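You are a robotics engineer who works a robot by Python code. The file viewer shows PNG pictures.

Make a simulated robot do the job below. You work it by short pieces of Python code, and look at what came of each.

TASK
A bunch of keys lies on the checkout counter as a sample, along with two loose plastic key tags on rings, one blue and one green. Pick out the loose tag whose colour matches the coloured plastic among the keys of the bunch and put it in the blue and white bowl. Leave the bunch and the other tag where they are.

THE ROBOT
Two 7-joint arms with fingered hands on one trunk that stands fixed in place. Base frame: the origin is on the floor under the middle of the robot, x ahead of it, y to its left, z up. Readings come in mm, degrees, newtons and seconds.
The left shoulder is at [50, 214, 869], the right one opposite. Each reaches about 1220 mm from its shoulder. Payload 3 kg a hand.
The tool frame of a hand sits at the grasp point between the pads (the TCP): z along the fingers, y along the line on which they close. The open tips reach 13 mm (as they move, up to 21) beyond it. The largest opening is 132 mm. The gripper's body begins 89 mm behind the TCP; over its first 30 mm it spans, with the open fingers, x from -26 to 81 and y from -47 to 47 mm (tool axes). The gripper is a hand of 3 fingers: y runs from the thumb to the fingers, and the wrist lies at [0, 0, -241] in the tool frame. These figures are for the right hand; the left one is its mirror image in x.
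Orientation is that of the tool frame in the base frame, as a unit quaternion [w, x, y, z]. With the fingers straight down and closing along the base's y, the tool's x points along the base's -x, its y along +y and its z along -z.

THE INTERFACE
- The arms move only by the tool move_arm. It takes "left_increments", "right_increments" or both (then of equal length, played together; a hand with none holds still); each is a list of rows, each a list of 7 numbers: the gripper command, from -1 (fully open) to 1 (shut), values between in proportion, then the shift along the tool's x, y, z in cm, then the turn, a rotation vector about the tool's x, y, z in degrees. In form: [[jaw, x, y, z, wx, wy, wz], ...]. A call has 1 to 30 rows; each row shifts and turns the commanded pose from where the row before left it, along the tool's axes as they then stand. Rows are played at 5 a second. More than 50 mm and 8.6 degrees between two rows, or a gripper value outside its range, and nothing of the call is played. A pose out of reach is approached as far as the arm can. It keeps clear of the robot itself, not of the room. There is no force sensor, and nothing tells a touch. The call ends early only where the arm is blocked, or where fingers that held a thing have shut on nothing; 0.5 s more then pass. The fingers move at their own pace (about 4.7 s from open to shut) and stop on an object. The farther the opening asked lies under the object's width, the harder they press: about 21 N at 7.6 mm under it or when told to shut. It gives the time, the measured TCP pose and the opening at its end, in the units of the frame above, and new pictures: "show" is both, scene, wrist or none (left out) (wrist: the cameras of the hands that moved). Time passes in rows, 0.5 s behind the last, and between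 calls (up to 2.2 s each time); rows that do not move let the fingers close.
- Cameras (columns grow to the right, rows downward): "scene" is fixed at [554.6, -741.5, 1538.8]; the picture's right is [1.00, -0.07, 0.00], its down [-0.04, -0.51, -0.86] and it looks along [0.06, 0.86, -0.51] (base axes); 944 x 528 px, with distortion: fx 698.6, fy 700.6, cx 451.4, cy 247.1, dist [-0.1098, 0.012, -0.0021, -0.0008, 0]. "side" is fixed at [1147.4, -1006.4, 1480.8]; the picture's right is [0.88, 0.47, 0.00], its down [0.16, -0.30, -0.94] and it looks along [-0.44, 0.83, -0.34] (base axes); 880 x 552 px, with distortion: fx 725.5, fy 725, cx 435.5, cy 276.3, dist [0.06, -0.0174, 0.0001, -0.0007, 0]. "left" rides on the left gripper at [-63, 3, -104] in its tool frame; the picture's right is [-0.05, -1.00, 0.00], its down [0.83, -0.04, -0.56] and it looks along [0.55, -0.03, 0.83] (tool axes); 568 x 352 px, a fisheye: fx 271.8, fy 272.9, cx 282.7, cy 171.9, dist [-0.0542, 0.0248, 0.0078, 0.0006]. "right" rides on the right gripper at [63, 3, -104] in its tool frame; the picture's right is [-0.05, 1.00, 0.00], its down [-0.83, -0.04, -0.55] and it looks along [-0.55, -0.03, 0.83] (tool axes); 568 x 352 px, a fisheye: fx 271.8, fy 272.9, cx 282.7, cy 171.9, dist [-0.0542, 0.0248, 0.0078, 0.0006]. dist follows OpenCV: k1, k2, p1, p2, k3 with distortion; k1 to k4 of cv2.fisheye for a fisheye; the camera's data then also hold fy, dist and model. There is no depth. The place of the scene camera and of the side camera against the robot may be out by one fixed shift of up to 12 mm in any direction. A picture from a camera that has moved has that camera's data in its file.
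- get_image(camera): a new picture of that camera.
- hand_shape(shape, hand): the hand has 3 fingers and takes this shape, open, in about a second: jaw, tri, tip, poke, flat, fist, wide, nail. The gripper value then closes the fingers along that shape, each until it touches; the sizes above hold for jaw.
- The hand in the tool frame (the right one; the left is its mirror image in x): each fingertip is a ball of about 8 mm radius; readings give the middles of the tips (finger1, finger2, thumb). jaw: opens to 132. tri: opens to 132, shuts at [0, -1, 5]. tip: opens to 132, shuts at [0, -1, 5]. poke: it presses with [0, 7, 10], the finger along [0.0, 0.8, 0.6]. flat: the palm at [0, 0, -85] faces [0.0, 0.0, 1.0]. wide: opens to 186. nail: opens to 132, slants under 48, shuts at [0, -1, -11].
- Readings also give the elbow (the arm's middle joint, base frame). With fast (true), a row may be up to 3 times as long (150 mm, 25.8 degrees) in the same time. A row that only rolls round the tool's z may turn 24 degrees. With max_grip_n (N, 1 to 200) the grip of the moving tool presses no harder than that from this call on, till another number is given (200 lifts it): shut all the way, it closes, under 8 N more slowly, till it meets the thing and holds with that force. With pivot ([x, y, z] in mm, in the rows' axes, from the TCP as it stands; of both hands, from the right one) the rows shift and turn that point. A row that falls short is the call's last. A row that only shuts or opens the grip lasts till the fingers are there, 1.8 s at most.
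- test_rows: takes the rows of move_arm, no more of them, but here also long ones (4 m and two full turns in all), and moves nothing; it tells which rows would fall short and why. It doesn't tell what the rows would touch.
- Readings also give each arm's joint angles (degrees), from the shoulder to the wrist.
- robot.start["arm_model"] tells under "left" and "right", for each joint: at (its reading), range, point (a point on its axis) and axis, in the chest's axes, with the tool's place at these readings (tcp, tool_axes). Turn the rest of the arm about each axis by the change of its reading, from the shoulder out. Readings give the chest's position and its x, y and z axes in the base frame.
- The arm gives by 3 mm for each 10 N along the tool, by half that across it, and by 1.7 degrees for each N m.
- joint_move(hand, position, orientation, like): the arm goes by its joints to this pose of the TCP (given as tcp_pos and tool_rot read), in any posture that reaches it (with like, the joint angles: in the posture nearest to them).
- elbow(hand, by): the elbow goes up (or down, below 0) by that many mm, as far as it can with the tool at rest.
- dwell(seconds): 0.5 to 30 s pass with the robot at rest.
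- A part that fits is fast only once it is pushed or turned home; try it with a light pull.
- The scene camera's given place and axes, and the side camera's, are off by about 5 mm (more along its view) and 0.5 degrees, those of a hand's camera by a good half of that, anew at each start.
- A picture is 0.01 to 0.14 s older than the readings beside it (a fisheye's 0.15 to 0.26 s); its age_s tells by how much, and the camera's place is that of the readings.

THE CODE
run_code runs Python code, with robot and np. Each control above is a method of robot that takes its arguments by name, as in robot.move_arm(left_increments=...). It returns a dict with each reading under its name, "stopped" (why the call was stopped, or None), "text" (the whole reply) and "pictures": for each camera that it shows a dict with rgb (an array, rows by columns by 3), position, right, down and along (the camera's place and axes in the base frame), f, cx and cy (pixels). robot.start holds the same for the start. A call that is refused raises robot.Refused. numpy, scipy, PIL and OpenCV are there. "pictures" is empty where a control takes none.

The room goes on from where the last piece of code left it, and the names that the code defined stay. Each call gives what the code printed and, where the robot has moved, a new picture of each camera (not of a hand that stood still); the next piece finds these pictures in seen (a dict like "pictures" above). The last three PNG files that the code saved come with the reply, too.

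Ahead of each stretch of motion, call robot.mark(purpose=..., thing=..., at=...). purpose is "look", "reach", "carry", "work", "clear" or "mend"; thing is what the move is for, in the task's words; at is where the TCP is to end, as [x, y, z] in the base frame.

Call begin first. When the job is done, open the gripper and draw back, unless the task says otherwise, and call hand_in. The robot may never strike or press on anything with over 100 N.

Request:
begin()

```text
The code runs in /workdir/runs/start0.
t: 0.0
left_tcp_pos: [407.4, 152.4, 1217.2]
left_tool_rot: [0.0, 0.025, 1.0, 0.0]
left_width: 131.5
left_shape: jaw
left_fingertips: [[-11.9, 73.3, 4.4], [12.7, 73.5, 5.0], [-0.4, -75.4, 3.7]]
left_joint angles: [-10.7, -1.0, 0.6, 19.5, -1.2, 35.0, 97.6]
left_elbow: [162.1, 200.3, 1509.3]
right_tcp_pos: [371.8, -227.5, 1262.0]
right_tool_rot: [0.0, 0.026, 1.0, 0.001]
right_width: 131.9
right_shape: jaw
right_fingertips: [[12.4, 74.1, 5.4], [-12.0, 73.9, 4.7], [0.2, -74.7, 3.8]]
right_joint angles: [-0.1, -2.2, 1.1, 18.0, -2.5, 38.2, -87.7]
right_elbow: [123.4, -223.7, 1521.2]
chest position: [0.4, -0.1, 952.9]
chest axes: [[1.0, 0.0, 0.0], [0.0, 1.0, 0.0], [0.0, 0.0, 1.0]]
at 0 s; pictures: scene, right, left, side
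```

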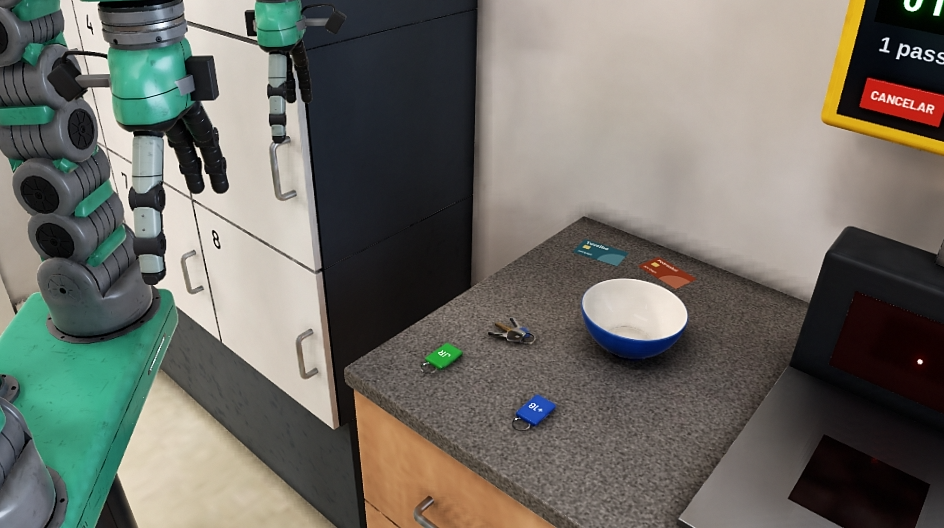

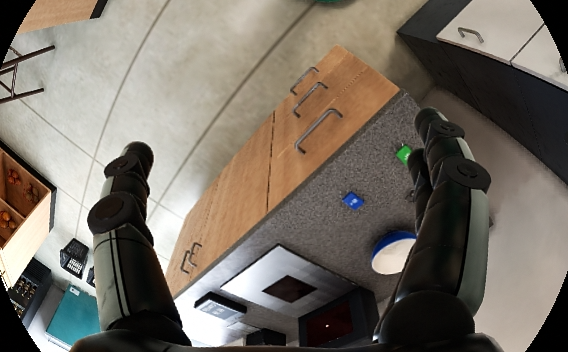

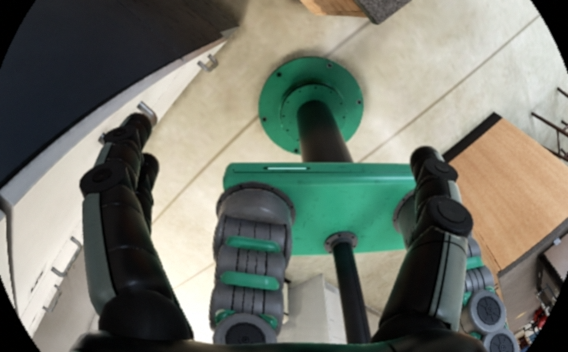

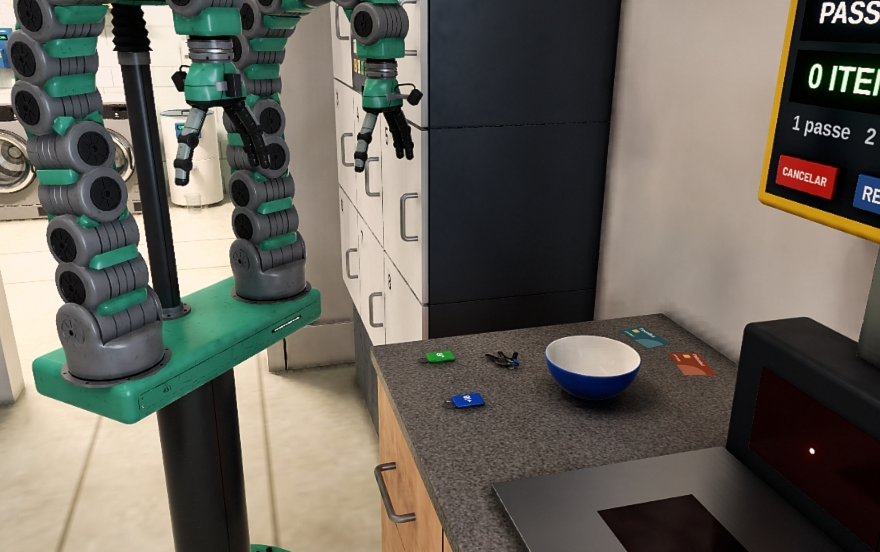

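```python
from PIL import Image
import cv2
P=robot.start['pictures']
for k,v in P.items(): print(k,{a:(b if a!='rgb' else b.shape) for a,b in v.items()})
print(robot.start['arm_model'])
def crop(im,box,s,name):
    Image.fromarray(im).crop(box).resize(((box[2]-box[0])*s,(box[3]-box[1])*s),Image.BICUBIC).save(name)
crop(P['scene']['rgb'],(400,295,580,445),6,'a.png')
crop(P['side']['rgb'],(400,330,540,420),8,'b.png')
crop(P['right']['rgb'],(320,120,450,290),6,'c.png')
```

```text
scene {'position': array([ 554.6, -741.5, 1538.8]), 'right': array([ 0.9974, -0.0714,  0.    ]), 'down': array([-0.0365, -0.5105, -0.8591]), 'along': array([ 0.0613,  0.8569, -0.5118]), 'f': 698.6, 'cx': 451.4, 'cy': 247.1, 'fy': 700.6, 'dist': array([-0.1098,  0.012 , -0.0021, -0.0008,  0.    ]), 'model': 'radial', 'age_s': 0.071, 'rgb': (528, 944, 3)}
right {'position': array([ 309.2, -222.4, 1368.1]), 'right': array([ 0.1032,  0.9946, -0.0024]), 'down': array([ 0.828 , -0.0845,  0.5543]), 'along': array([ 0.5511, -0.0592, -0.8323]), 'f': 271.8, 'cx': 282.7, 'cy': 171.9, 'fy': 272.9, 'dist': array([-0.0542,  0.0248,  0.0078,  0.0006]), 'model': 'fisheye', 'age_s': 0.229, 'rgb': (352, 568, 3)}
left {'position': array([ 471.7,  154.8, 1321.1]), 'right': array([ 1.e-03, -1.e+00,  6.e-04]), 'down': array([-8.316e-01, -5.000e-04,  5.553e-01]), 'along': array([-0.5553, -0.0011, -0.8316]), 'f': 271.8, 'cx': 282.7, 'cy': 171.9, 'fy': 272.9, 'dist': array([-0.0542,  0.0248,  0.0078,  0.0006]), 'model': 'fisheye', 'age_s': 0.203, 'rgb': (352, 568, 3)}
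side {'position': array([ 1147.4, -1006.4,  1480.8]), 'right': array([0.8836, 0.4683, 0.    ]), 'down': array([ 0.1603, -0.3024, -0.9396]), 'along': array([-0.44  ,  0.8302, -0.3422]), 'f': 725.5, 'cx': 435.5, 'cy': 276.3, 'fy': 725.0, 'dist': array([ 0.06  , -0.0174,  0.0001, -0.0007,  0.    ]), 'model': 'radial', 'age_s': 0.11, 'rgb': (552, 880, 3)}
{'left': {'at': [-10.72, -1.0, 0.58, 19.47, -1.2, 35.04, 97.56], 'range': [[-141.0, 141.0], [-24.0, 37.0], [-36.0, 36.0], [-17.0, 37.0], [-164.0, 164.0], [-39.0, 39.0], [-172.0, 172.0]], 'point': [[50.0, 213.7, -85.0], [46.1, 214.5, 151.5], [38.5, 216.7, 302.8], [161.6, 198.5, 555.4], [233.6, 185.2, 575.1], [408.5, 152.9, 504.3], [408.5, 152.9, 444.3]], 'axis': [[0.0, 0.0, 1.0], [0.5582, 2.9476, 0.0], [-1.9624, 0.3716, -0.1044], [0.7483, 3.9285, -0.0814], [-0.9494, 0.1754, -0.2606], [0.5452, 2.95, -0.0002], [0.0002, 0.0, 1.0]], 'slides': [False, False, False, False, False, False, False], 'tcp': [408.5, 152.9, 263.0], 'tool_axes': [[-0.9987, 0.0507, 0.0002], [0.0507, 0.9987, -0.0001], [-0.0002, 0.0, -1.0]]}, 'right': {'at': [-0.08, -2.18, 1.14, 17.95, -2.47, 38.25, -87.73], 'range': [[-141.0, 141.0], [-24.0, 37.0], [-36.0, 36.0], [-17.0, 37.0], [-164.0, 164.0], [-39.0, 39.0], [-172.0, 172.0]], 'point': [[50.0, -213.8, -85.0], [41.4, -213.8, 151.2], [24.2, -215.3, 301.8], [123.5, -225.2, 568.5], [192.3, -226.0, 600.1], [372.2, -228.2, 550.2], [372.2, -228.2, 490.2]], 'axis': [[0.0, 0.0, -1.0], [-0.0043, 3.0, 0.0], [1.987, 0.0029, 0.2273], [-0.0238, 3.9968, 0.1574], [0.9084, -0.0111, 0.418], [0.0361, 2.9998, 0.0008], [-0.0005, 0.0003, -1.0]], 'slides': [False, False, False, False, False, False, False], 'tcp': [372.1, -228.1, 308.9], 'tool_axes': [[-0.9987, 0.0517, 0.0005], [0.0517, 0.9987, 0.0003], [-0.0005, 0.0003, -1.0]]}}
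at 0 s; pictures: a.png, b.png, c.png
```

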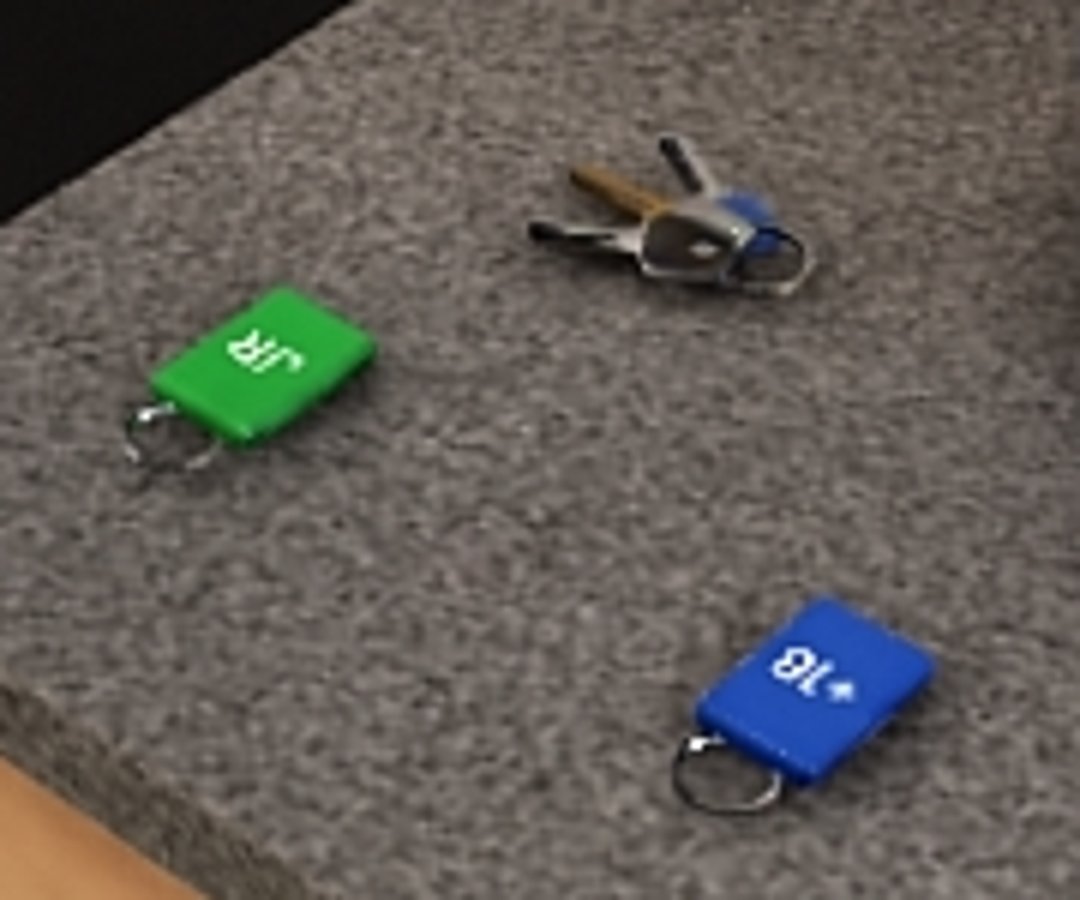

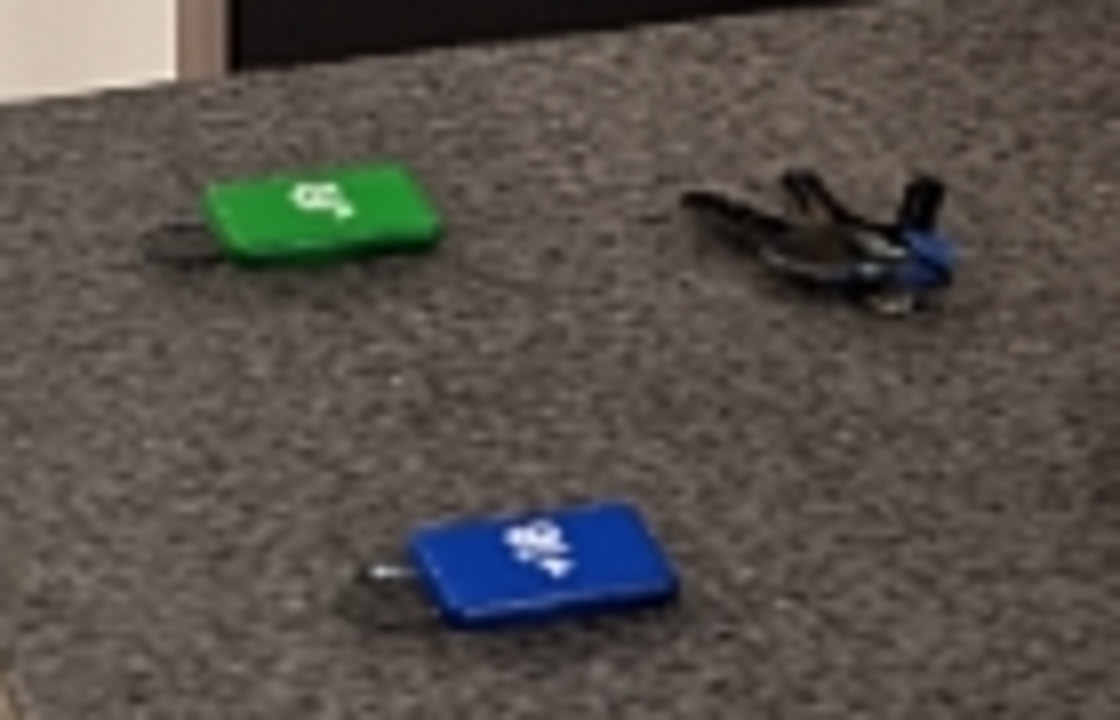

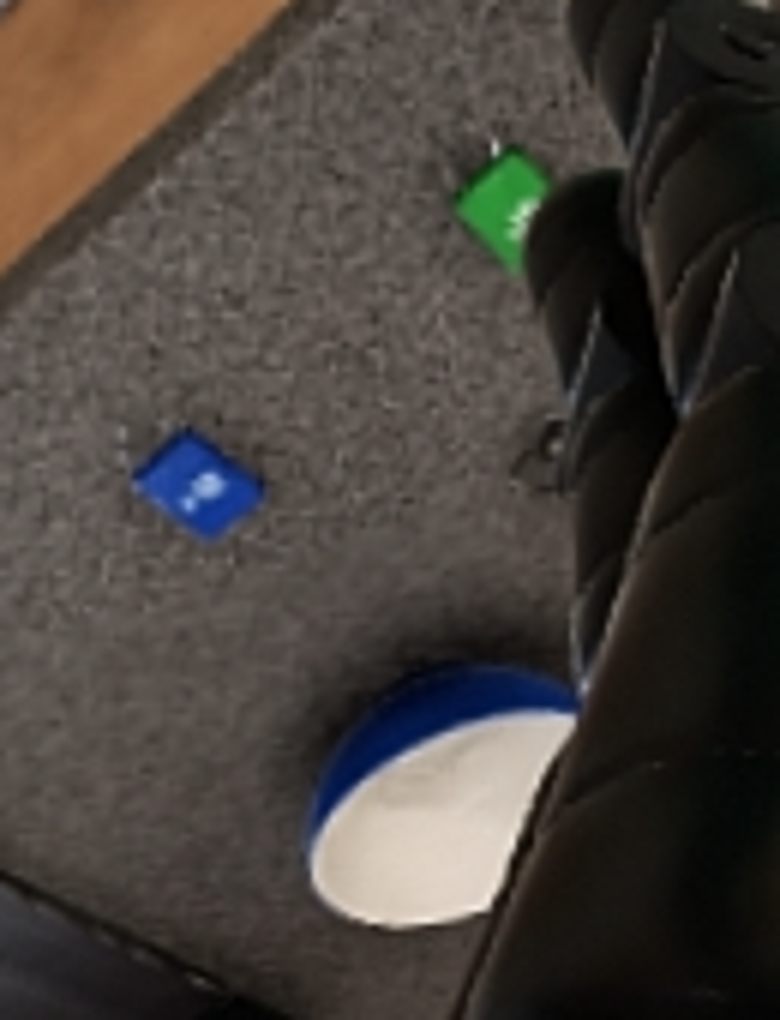

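```python
from scipy.spatial.transform import Rotation as Rot
def Kmat(c): return np.array([[c['f'],0,c['cx']],[0,c['fy'],c['cy']],[0,0,1.]])
def Rm(c): return np.stack([c['right'],c['down'],c['along']],1)
def ray(c,uv):
    p=np.array(uv,float).reshape(1,1,2)
    if c['model']=='fisheye': n=cv2.fisheye.undistortPoints(p,Kmat(c),np.array(c['dist'],float))
    else: n=cv2.undistortPoints(p,Kmat(c),np.array(c['dist'],float))
    d=Rm(c)@np.array([*n.ravel(),1.]); return np.array(c['position'],float),d/np.linalg.norm(d)
def proj(c,X):
    X=np.atleast_2d(np.array(X,float)); Y=(X-c['position'])@Rm(c)
    if c['model']=='fisheye': u,_=cv2.fisheye.projectPoints(Y.reshape(-1,1,3),np.zeros(3),np.zeros(3),Kmat(c),np.array(c['dist'],float))
    else: u,_=cv2.projectPoints(Y.reshape(-1,1,3),np.zeros(3),np.zeros(3),Kmat(c),np.array(c['dist'],float))
    return u.reshape(-1,2)
def tri(obs):
    A=np.zeros((3,3));b=np.zeros(3);R=[]
    for c,uv in obs:
        o,d=ray(c,uv);M=np.eye(3)-np.outer(d,d);A+=M;b+=M@o;R.append((o,M))
    X=np.linalg.solve(A,b);return X,[round(np.linalg.norm(M@(X-o)),1) for o,M in R]
def onz(c,uv,z):
    o,d=ray(c,uv);return o+d*(z-o[2])/d[2]
def un(p,box,s): return (box[0]+(p[0]+.5)/s-.5,box[1]+(p[1]+.5)/s-.5)
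np.set_printoptions(precision=1,suppress=True)
S,D,H=P['scene'],P['side'],P['right']
sa=[(697,708),(822,595),(937,660),(812,773)]
sb=[(407,530),(628,500),(682,580),(450,615)]
sc=[(188,432),(265,490),(213,540),(135,482)]
for a,b,c in zip(sa,sb,sc):
    o=[(S,un(a,(400,295),6)),(D,un(b,(400,330),8)),(H,un(c,(320,120),6))]
    print(tri(o[:2]),tri(o),tri([o[0],o[2]]))
ga=[(150,378),(285,286),(378,342),(243,432)]
gb=[(203,185),(400,160),(445,225),(240,255)]
for a,b in zip(ga,gb):
    o=[(S,un(a,(400,295),6)),(D,un(b,(400,330),8))]
    print(tri(o))
print('corner',tri([(S,(345,369)),(D,(372,347))]),tri([(S,(584,216)),(D,(661,313))]))
crop(S['rgb'],(560,255,710,375),7,'a.png')
crop(D['rgb'],(525,315,665,420),7,'b.png')
```

```text
(array([685.6, -87.8, 899.9]), [np.float64(3.0), np.float64(3.0)]) (array([ 686.4, -103.4,  907.6]), [np.float64(4.9), np.float64(8.5), np.float64(8.4)]) (array([ 678.6, -111. ,  915.1]), [np.float64(3.4), np.float64(3.4)])
(array([718.8, -53.8, 898.7]), [np.float64(2.9), np.float64(2.9)]) (array([719.4, -70.5, 906.7]), [np.float64(5.4), np.float64(8.4), np.float64(8.4)]) (array([710.7, -78.9, 914.7]), [np.float64(3.5), np.float64(3.5)])
(array([740.7, -75.3, 897.3]), [np.float64(2.6), np.float64(2.6)]) (array([741.3, -90.9, 905.8]), [np.float64(5.4), np.float64(7.4), np.float64(6.8)]) (array([732.8, -98.4, 913.7]), [np.float64(2.3), np.float64(2.3)])
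(array([ 706.8, -109.3,  898.5]), [np.float64(1.8), np.float64(1.8)]) (array([ 707.5, -123.7,  906.4]), [np.float64(5.0), np.float64(6.8), np.float64(7.0)]) (array([ 699.9, -130.2,  914.2]), [np.float64(2.9), np.float64(2.9)])
(array([572.7,  33.3, 898.1]), [np.float64(3.1), np.float64(3.1)])
(array([606.8,  64.9, 898.7]), [np.float64(2.9), np.float64(2.9)])
(array([628. ,  45.5, 895.7]), [np.float64(2.9), np.float64(2.9)])
(array([593.3,  14.2, 894.9]), [np.float64(1.9), np.float64(1.9)])
corner (array([458.7,  32.9, 884. ]), [np.float64(3.4), np.float64(3.4)]) (array([905. , 456.6, 885.4]), [np.float64(1.6), np.float64(1.6)])
at 0 s; pictures: a.png, b.png
```

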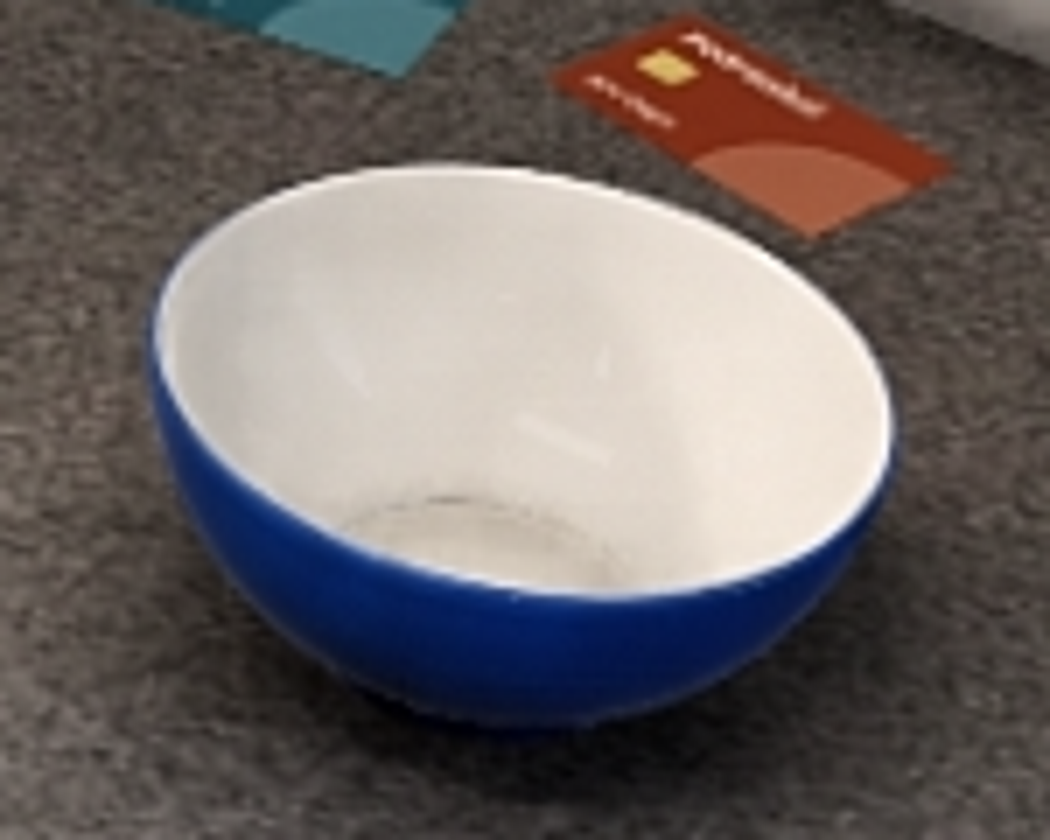

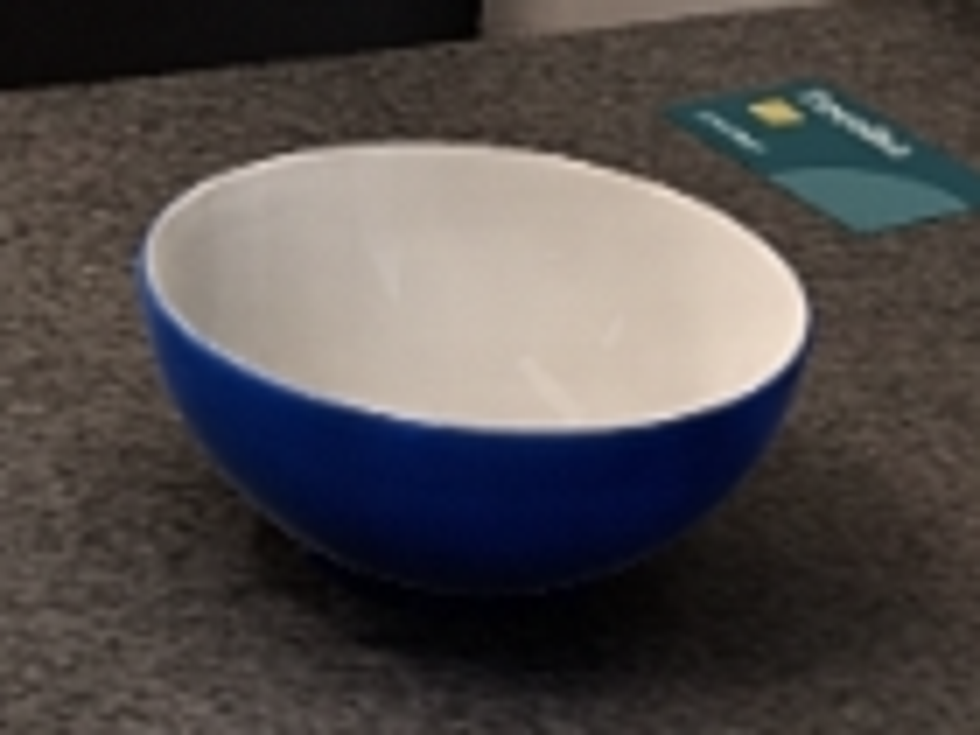

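```python
from scipy.optimize import least_squares
from scipy.spatial.transform import Slerp
ra=[un(p,(560,255),7) for p in [(155,335),(200,245),(300,185),(440,163),(600,183),(750,243),(860,340),(893,430),(850,520),(750,578),(600,600),(450,580),(300,520),(195,425)]]
rb=[un(p,(525,315),7) for p in [(143,260),(190,195),(280,155),(400,141),(550,155),(700,200),(785,260),(810,320),(770,382),(680,418),(540,433),(400,418),(270,378),(180,322)]]
def res(p):
    r=[]
    for c,pts in((S,ra),(D,rb)):
        for u in pts: r.append(np.linalg.norm(onz(c,u,p[2])[:2]-p[:2])-p[3])
    return r
f=least_squares(res,[850,80,960,75]);print(f.x,np.array(f.fun))
def q2R(q): return Rot.from_quat([q[1],q[2],q[3],q[0]])
def down(yaw):  # yaw: heading of tool -x in base
    a=np.radians(yaw);x=-np.array([np.cos(a),np.sin(a),0]);z=np.array([0,0,-1.]);return Rot.from_matrix(np.stack([x,np.cross(z,x),z],1))
def mkrows(p0,R0,poses):
    rows=[];p=np.array(p0,float);R=R0
    for g,pn,Rn in poses:
        d=R.inv().apply(np.array(pn)-p)/10;w=np.degrees((R.inv()*Rn).as_rotvec())
        rows.append([float(g),*map(float,d),*map(float,w)]);p=np.array(pn,float);R=Rn
    return rows
def ease(n):
    t=np.arange(1,n+1)/n;return 0.35*t+0.65*(3*t**2-2*t**3)
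def bez(pts,t):
    pts=[np.array(p,float) for p in pts]
    while len(pts)>1: pts=[a*(1-t)+b*t for a,b in zip(pts,pts[1:])]
    return pts[0]
def path(st,ctrl,R1,g,n):
    p0=np.array(st['right_tcp_pos']);R0=q2R(st['right_tool_rot']);sl=Slerp([0,1],Rot.concatenate([R0,R1]))
    return mkrows(p0,R0,[(g,bez([p0]+ctrl,t),sl(min(t,1))) for t in ease(n)])
st=robot.start
rows=path(st,[[640,-140,1220],[700,-100,1060]],down(46),-0.,14)
print(np.array(rows))
print(robot.test_rows(right_increments=rows+[[0,0,0,4,0,0,0]]*4)['text'])
r2=mkrows(st['right_tcp_pos'],q2R(st['right_tool_rot']),[(0,[700,-100,1060],down(46)),(0,[710,-95,895],down(46)),(0,[730,-70,1020],down(46)),(0,[f.x[0],f.x[1],1020],down(46)),(0,[f.x[0],f.x[1],915],down(46))])
print(robot.test_rows(right_increments=r2)['text'])
```

```text
[873.2  42.7 962.   74.6] [ 1.3 -1.2 -1.6 -2.3 -3.6 -4.3 -3.6 -1.2  0.7  2.9  4.3  4.2  3.3  0.9
 -2.5 -2.7  0.6  2.7  3.3  4.3  3.3  2.3  1.3 -0.2 -1.2 -2.8 -4.  -4.1]
[[-0.  -1.8  0.7  0.3  0.   0.  -1.7]
 [-0.  -2.6  0.9  0.5  0.   0.  -2.5]
 [-0.  -3.2  1.   0.7  0.   0.  -3.2]
 [-0.  -3.6  0.9  1.   0.   0.  -3.8]
 [-0.  -3.8  0.7  1.3  0.   0.  -4.2]
 [-0.  -3.7  0.5  1.5  0.   0.  -4.5]
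 [-0.  -3.5  0.2  1.8  0.   0.  -4.6]
 [-0.  -3.1  0.   2.   0.   0.  -4.6]
 [-0.  -2.7 -0.2  2.1  0.   0.  -4.5]
 [-0.  -2.2 -0.2  2.2  0.   0.  -4.2]
 [-0.  -1.7 -0.3  2.1  0.   0.  -3.8]
 [-0.  -1.2 -0.2  1.9  0.   0.  -3.2]
 [-0.  -0.9 -0.2  1.6  0.   0.  -2.5]
 [-0.  -0.5 -0.1  1.1  0.   0.  -1.7]]
every row is in reach
right fingertips at the last pose, as now bent (base frame): [[639.0, -59.0, 895.0], [655.0, -41.0, 895.0], [754.0, -153.0, 896.0]]
right hand would fall short: row 4, 5 (row 4: joint 6 at its end (1 is at the shoulder); short by 128.0 mm and 0.0 degrees; no clear posture reaches the last pose from here; it does with the tool turned by [0.0, -15.0, 0.0] degrees about the base axes)
right fingertips at the last pose, as now bent (base frame): [[812.0, 84.0, 910.0], [828.0, 102.0, 910.0], [927.0, -10.0, 911.0]]
at 0 s; pictures: scene, side
```

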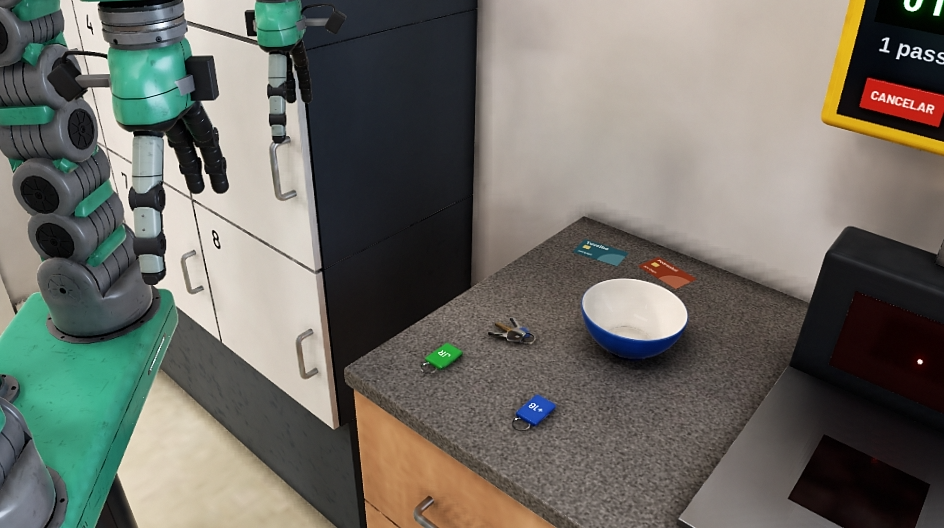

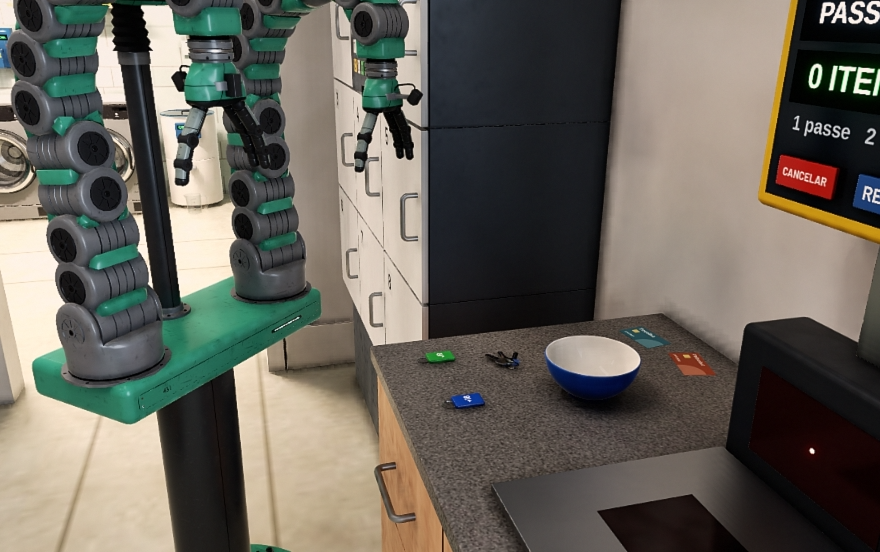

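```python
def lean(yaw,t,head):
    h=np.radians(head);ax=np.array([np.sin(h),-np.cos(h),0]);return Rot.from_rotvec(ax*np.radians(t))*down(yaw)
for yaw,t,h in [(46,15,20),(46,20,20),(46,25,20),(25,15,25),(25,20,25),(25,25,25),(46,25,46)]:
    R=lean(yaw,t,h)
    r2=mkrows(st['right_tcp_pos'],q2R(st['right_tool_rot']),[(0,[700,-100,1060],down(46)),(0,[710,-95,895],down(46)),(0,[715,-90,980],down(46)),(0,[830,15,1020],R),(0,[870,40,980],R),(0,[875,43,915],R)])
    print(yaw,t,h,R.apply([0,0,1]),robot.test_rows(right_increments=r2)['text'])
```

```text
46 15 20 [ 0.2  0.1 -1. ] right hand would fall short: row 5, 6 (row 5: the arm can't take that pose from this posture; short by 26.0 mm and 0.0 degrees; another posture of the arm reaches the last pose)
right fingertips at the last pose, as now bent (base frame): [[816.0, 86.0, 899.0], [832.0, 103.0, 904.0], [929.0, -10.0, 920.0]]
46 20 20 [ 0.3  0.1 -0.9] every row is in reach
right fingertips at the last pose, as now bent (base frame): [[817.0, 86.0, 895.0], [833.0, 103.0, 903.0], [928.0, -10.0, 922.0]]
46 25 20 [ 0.4  0.1 -0.9] every row is in reach
right fingertips at the last pose, as now bent (base frame): [[819.0, 87.0, 892.0], [834.0, 103.0, 901.0], [928.0, -11.0, 925.0]]
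25 15 25 [ 0.2  0.1 -1. ] right hand would fall short: row 5, 6 (row 5: the arm can't take that pose from this posture; short by 28.0 mm and 0.0 degrees; another posture of the arm reaches the last pose)
right fingertips at the last pose, as now bent (base frame): [[834.0, 105.0, 907.0], [855.0, 115.0, 913.0], [908.0, -26.0, 911.0]]
25 20 25 [ 0.3  0.1 -0.9] every row is in reach
right fingertips at the last pose, as now bent (base frame): [[835.0, 105.0, 906.0], [855.0, 115.0, 914.0], [908.0, -25.0, 911.0]]
25 25 25 [ 0.4  0.2 -0.9] every row is in reach
right fingertips at the last pose, as now bent (base frame): [[836.0, 105.0, 905.0], [855.0, 115.0, 915.0], [908.0, -25.0, 911.0]]
46 25 46 [ 0.3  0.3 -0.9] every row is in reach
right fingertips at the last pose, as now bent (base frame): [[816.0, 87.0, 905.0], [831.0, 103.0, 915.0], [930.0, -9.0, 911.0]]
at 0 s; pictures: scene, side
```

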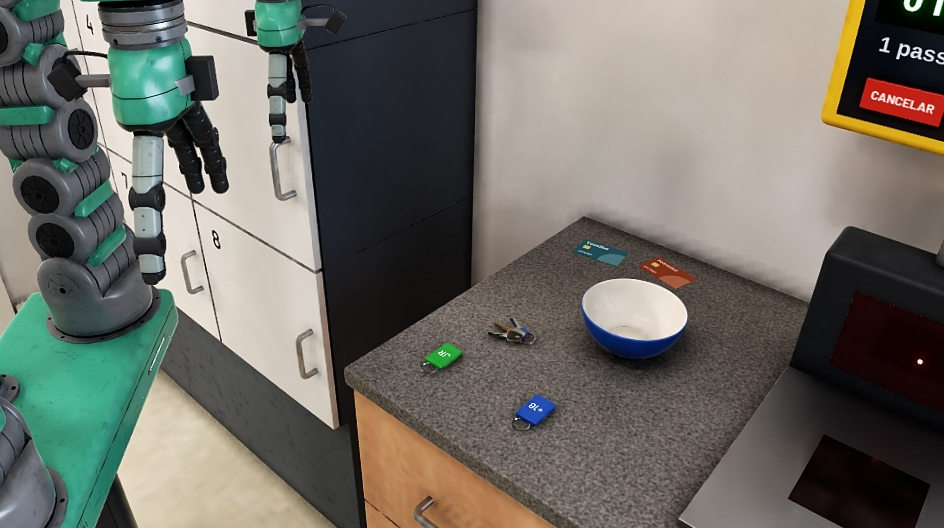

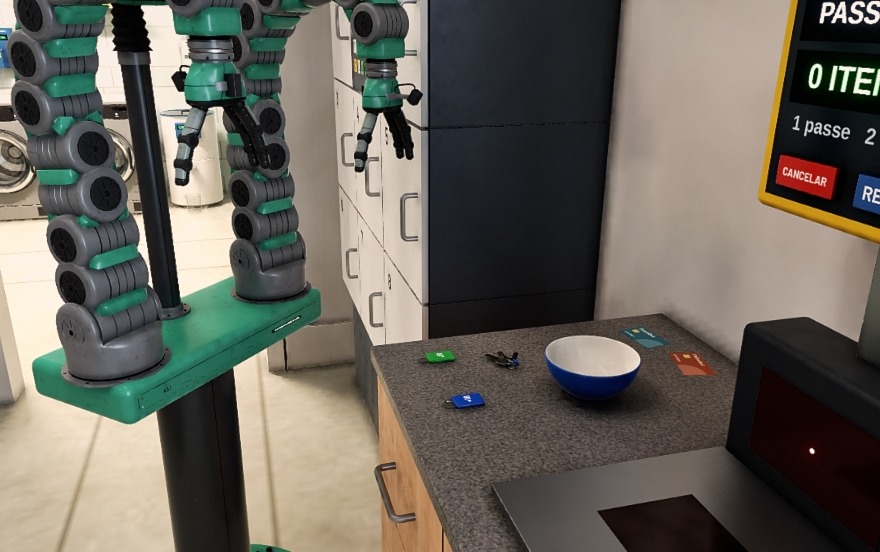

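```python
robot.mark(purpose='reach',thing='blue key tag',at=[710,-98,900])
st=robot.hand_shape(shape='nail',hand='right')
print(st['text'])
rows=path(st,[[610,-180,1210],[685,-122,1020]],down(46),0.36,15)
st=robot.move_arm(right_increments=rows,show='both')
print(st['text'])
```

```text
t: 0.9
left_tcp_pos: [407.4, 152.4, 1217.1]
left_tool_rot: [0.0, 0.025, 1.0, 0.0]
left_width: 131.5
left_shape: jaw
left_fingertips: [[-11.9, 73.3, 4.4], [12.7, 73.5, 5.0], [-0.4, -75.4, 3.7]]
left_joint angles: [-10.7, -1.0, 0.6, 19.5, -1.2, 35.0, 97.6]
left_elbow: [162.1, 200.3, 1509.3]
right_tcp_pos: [371.8, -227.5, 1261.9]
right_tool_rot: [0.0, 0.026, 1.0, 0.001]
right_width: 131.9
right_shape: nail
right_fingertips: [[12.4, 74.1, 5.4], [-12.0, 73.9, 4.7], [0.2, -74.7, 3.8]]
right_joint angles: [-0.1, -2.2, 1.1, 18.0, -2.5, 38.2, -87.7]
right_elbow: [123.4, -223.7, 1521.2]
chest position: [0.4, -0.1, 952.9]
chest axes: [[1.0, 0.0, 0.0], [0.0, 1.0, 0.0], [0.0, 0.0, 1.0]]
t: 4.3
left_tcp_pos: [407.4, 152.4, 1217.2]
left_tool_rot: [0.0, 0.025, 1.0, 0.0]
left_width: 131.5
left_shape: jaw
left_fingertips: [[-11.9, 73.3, 4.4], [12.7, 73.5, 5.0], [-0.4, -75.4, 3.7]]
left_joint angles: [-10.7, -1.0, 0.6, 19.5, -1.2, 35.0, 97.6]
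left_elbow: [162.1, 200.3, 1509.3]
right_tcp_pos: [685.8, -123.0, 1020.4]
right_tool_rot: [0.001, -0.391, 0.921, -0.001]
right_width: 42.2
right_shape: nail
right_fingertips: [[12.7, 29.2, -10.8], [-12.5, 29.6, -11.9], [-0.5, -29.9, -12.1]]
right_joint angles: [-12.9, 13.1, 3.1, 12.7, -5.1, 29.9, -127.1]
right_elbow: [442.6, -160.1, 1363.8]
right joints allow a turn about the tool's z of: [300.0, -40.0]
chest position: [0.4, -0.1, 952.9]
chest axes: [[1.0, 0.0, 0.0], [0.0, 1.0, 0.0], [0.0, 0.0, 1.0]]
at 4 s; pictures: scene, right, side
```

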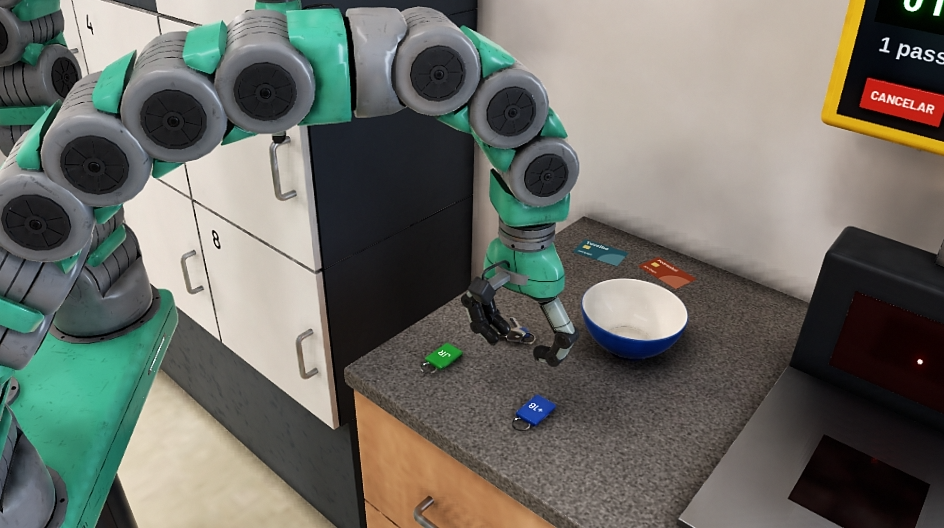

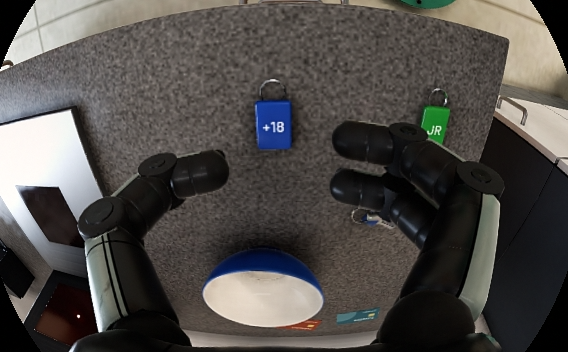

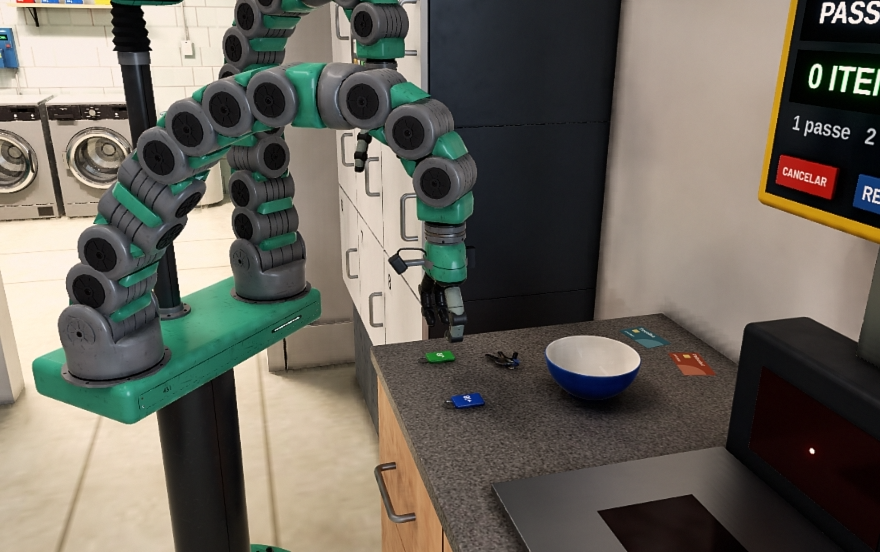

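```python
H1=seen['right'];S1=seen['scene'];D1=seen['side'];st1=st
print({a:b for a,b in H1.items() if a!='rgb'})
crop(H1['rgb'],(230,65,320,165),10,'a.png')
crop(H1['rgb'],(150,70,470,250),4,'b.png')
crop(S1['rgb'],(450,260,600,440),6,'c.png')
```

```text
{'position': array([ 638.9, -165.8, 1126.3]), 'right': array([-0.7,  0.7, -0. ]), 'down': array([0.6, 0.6, 0.6]), 'along': array([ 0.4,  0.4, -0.8]), 'f': 271.8, 'cx': 282.7, 'cy': 171.9, 'fy': 272.9, 'dist': array([-0.1,  0. ,  0. ,  0. ]), 'model': 'fisheye', 'age_s': 0.223}
at 4 s; pictures: a.png, b.png, c.png
```

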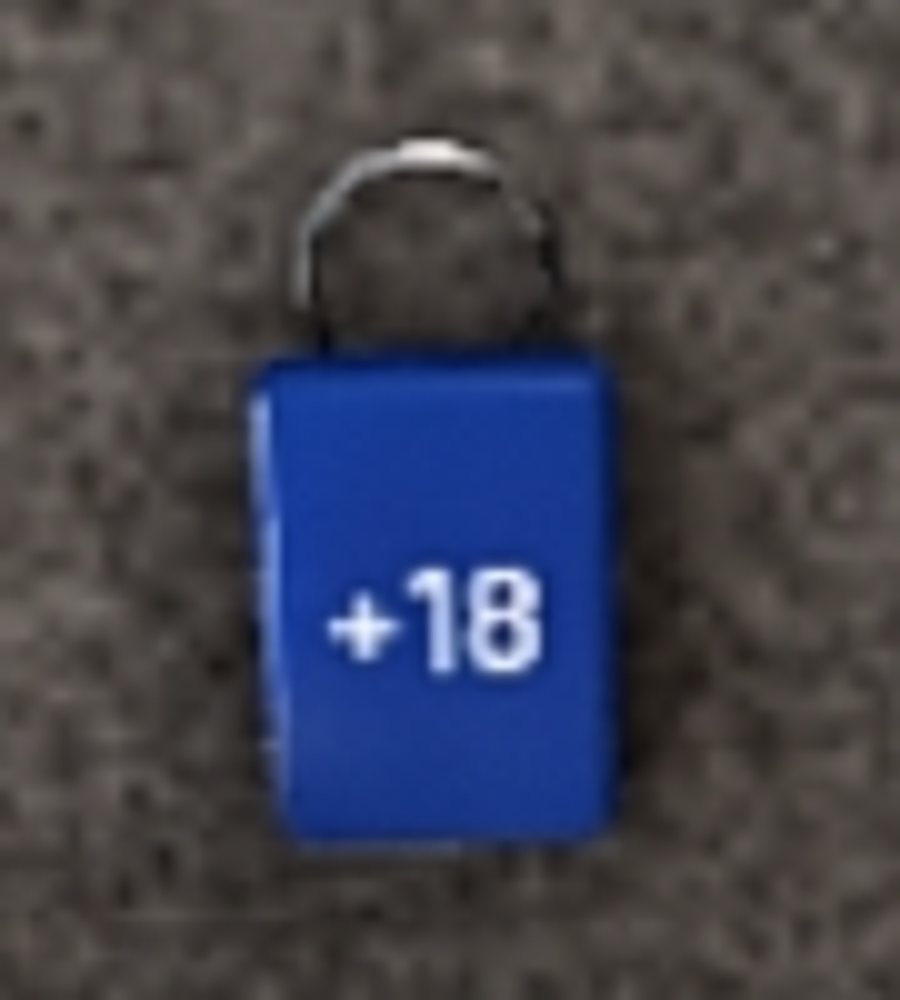

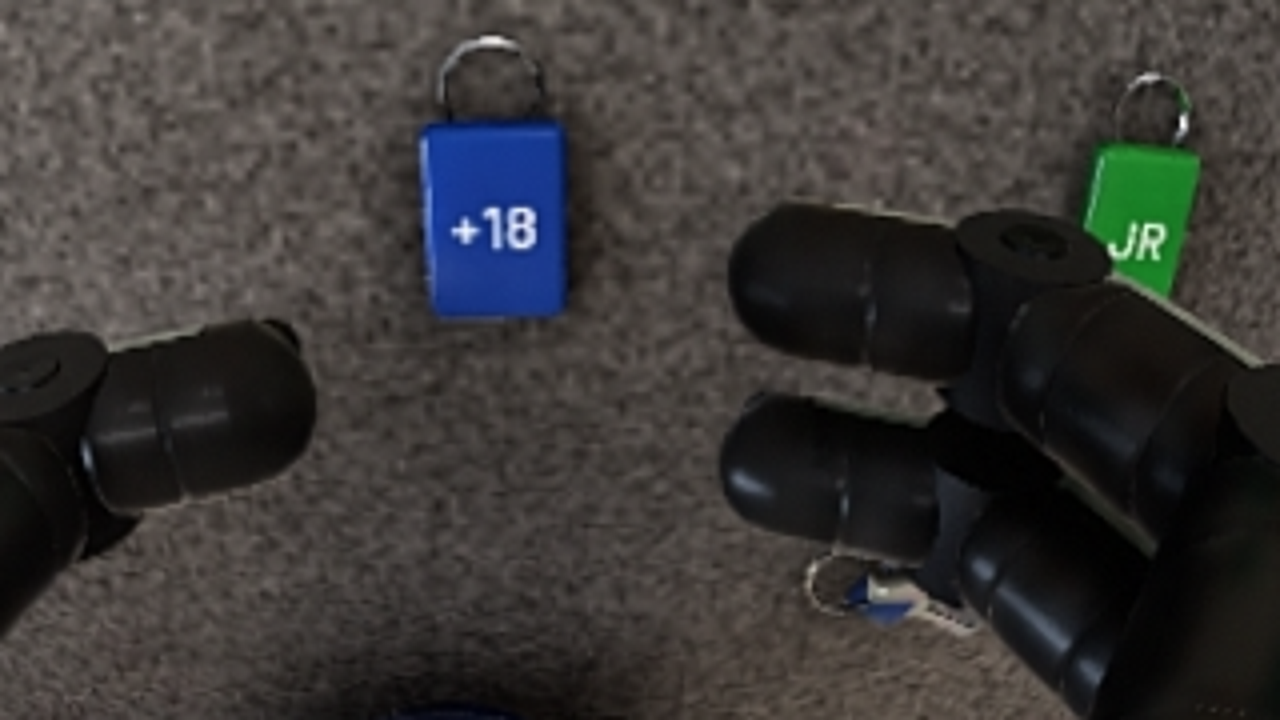

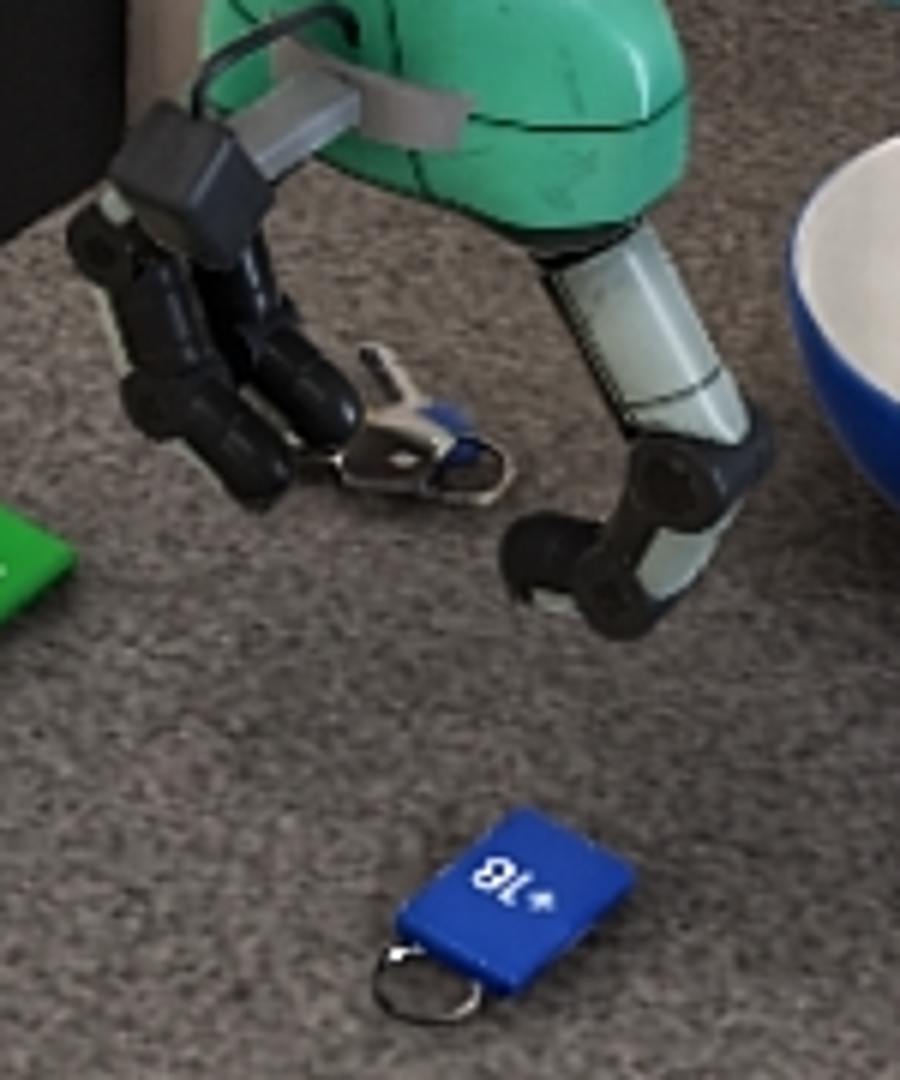

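```python
h1=[un(p,(230,65),10) for p in [(612,372),(615,838),(283,842),(252,372)]]
for a,b,c,h in zip(sa,sb,sc,h1):
    o=[(S,un(a,(400,295),6)),(D,un(b,(400,330),8)),(H,un(c,(320,120),6)),(H1,h)]
    print(tri(o)[0],tri([o[0],o[3]]),tri([o[1],o[3]]),tri([o[2],o[3]]))
def tips(st): return np.array(st['right_tcp_pos'])+q2R(st['right_tool_rot']).apply(np.array(st['right_fingertips']))
T=tips(st);print(T)
print('scene',(proj(S1,T)+.5-[450,260])*6)
print('hand',(proj(H1,T)+.5-[150,70])*4)
print('side',(proj(D1,T)+.5-[410,270])*10)
crop(D1['rgb'],(410,270,490,360),10,'a.png')
```

```text
[ 687.2 -106.3  908.9] (array([ 682.7, -114.4,  923. ]), [np.float64(3.2), np.float64(3.2)]) (array([ 692.5, -108.1,  912.5]), [np.float64(5.1), np.float64(5.1)]) (array([ 692.8, -107.1,  892.9]), [np.float64(0.6), np.float64(0.6)])
[720.1 -73.8 907.9] (array([712. , -87.6, 927.8]), [np.float64(2.1), np.float64(2.1)]) (array([725.4, -75.8, 910.5]), [np.float64(5.5), np.float64(5.5)]) (array([728. , -73. , 890.8]), [np.float64(0.8), np.float64(0.8)])
[741.7 -95.  907.5] (array([ 732.7, -106.8,  925.5]), [np.float64(1.6), np.float64(1.6)]) (array([746.9, -97.5, 909.4]), [np.float64(5.5), np.float64(5.5)]) (array([751.5, -94.7, 890.2]), [np.float64(1.1), np.float64(1.1)])
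[ 708.1 -127.5  908.4] (array([ 702.3, -135.5,  923.8]), [np.float64(2.4), np.float64(2.4)]) (array([ 713.2, -130.1,  910.5]), [np.float64(4.8), np.float64(4.8)]) (array([ 714.9, -129.1,  892.7]), [np.float64(1.3), np.float64(1.3)])
[[ 655.9 -111.8 1031.1]
 [ 673.2  -93.4 1032.2]
 [ 707.6 -143.4 1032.6]]
scene [[302.4 502.8]
 [377.3 435.4]
 [597.8 588.6]]
hand [[811.3 292.6]
 [797.4 496.7]
 [253.1 432.8]]
side [[160.  545.3]
 [315.  517.1]
 [366.2 679.7]]
at 4 s; pictures: a.png
```

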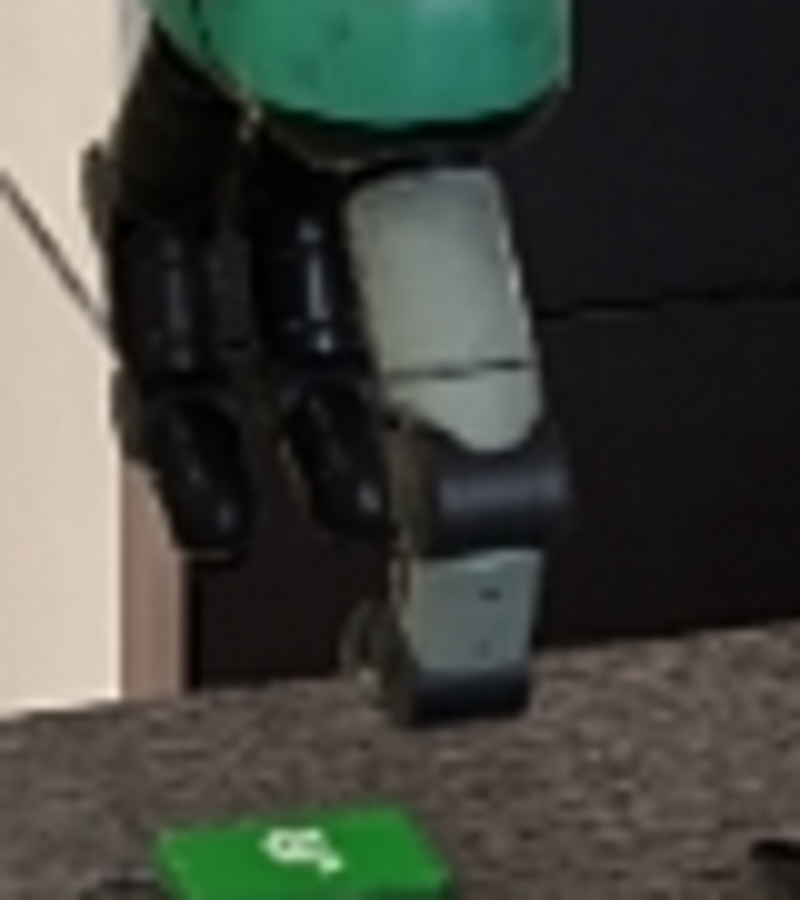

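```python
T0=tips(robot.start)
def tipsL(st): return np.array(st['left_tcp_pos'])+q2R(st['left_tool_rot']).apply(np.array(st['left_fingertips']))
TL=tipsL(robot.start)
def cropim(im,box,s): return np.array(Image.fromarray(im).crop(box).resize(((box[2]-box[0])*s,(box[3]-box[1])*s),Image.BICUBIC))
def gam(im,g=0.6): return (255*(im/255.)**g).astype(np.uint8)
def marked(c,box,s,X,g=0.65):
    im=gam(cropim(c['rgb'],box,s),g).copy()
    for u in (proj(c,X)+.5-box[:2])*s:
        print(u);cv2.drawMarker(im,tuple(int(v) for v in u),(255,0,0),cv2.MARKER_CROSS,10,1)
    return im
Image.fromarray(marked(S,(120,80,330,295),5,np.r_[T0,TL])).save('a.png')
Image.fromarray(marked(D,(160,120,430,200),5,np.r_[T0,TL])).save('b.png')
Image.fromarray(marked(H,(100,95,480,205),4,T0)).save('c.png')
```

```text
[400.4 559.4]
[529.  554.7]
[192.9 996.6]
[956.1 103.3]
[870.6 106.4]
[817.4 299.5]
[433.7 225.1]
[491.8 231.4]
[ 70.8 315.4]
[1219.   184.1]
[1167.4  179.5]
[967.7 244.7]
[1332.1  126.5]
[1296.4  293.6]
[179.  265.3]
at 4 s; pictures: a.png, b.png, c.png
```

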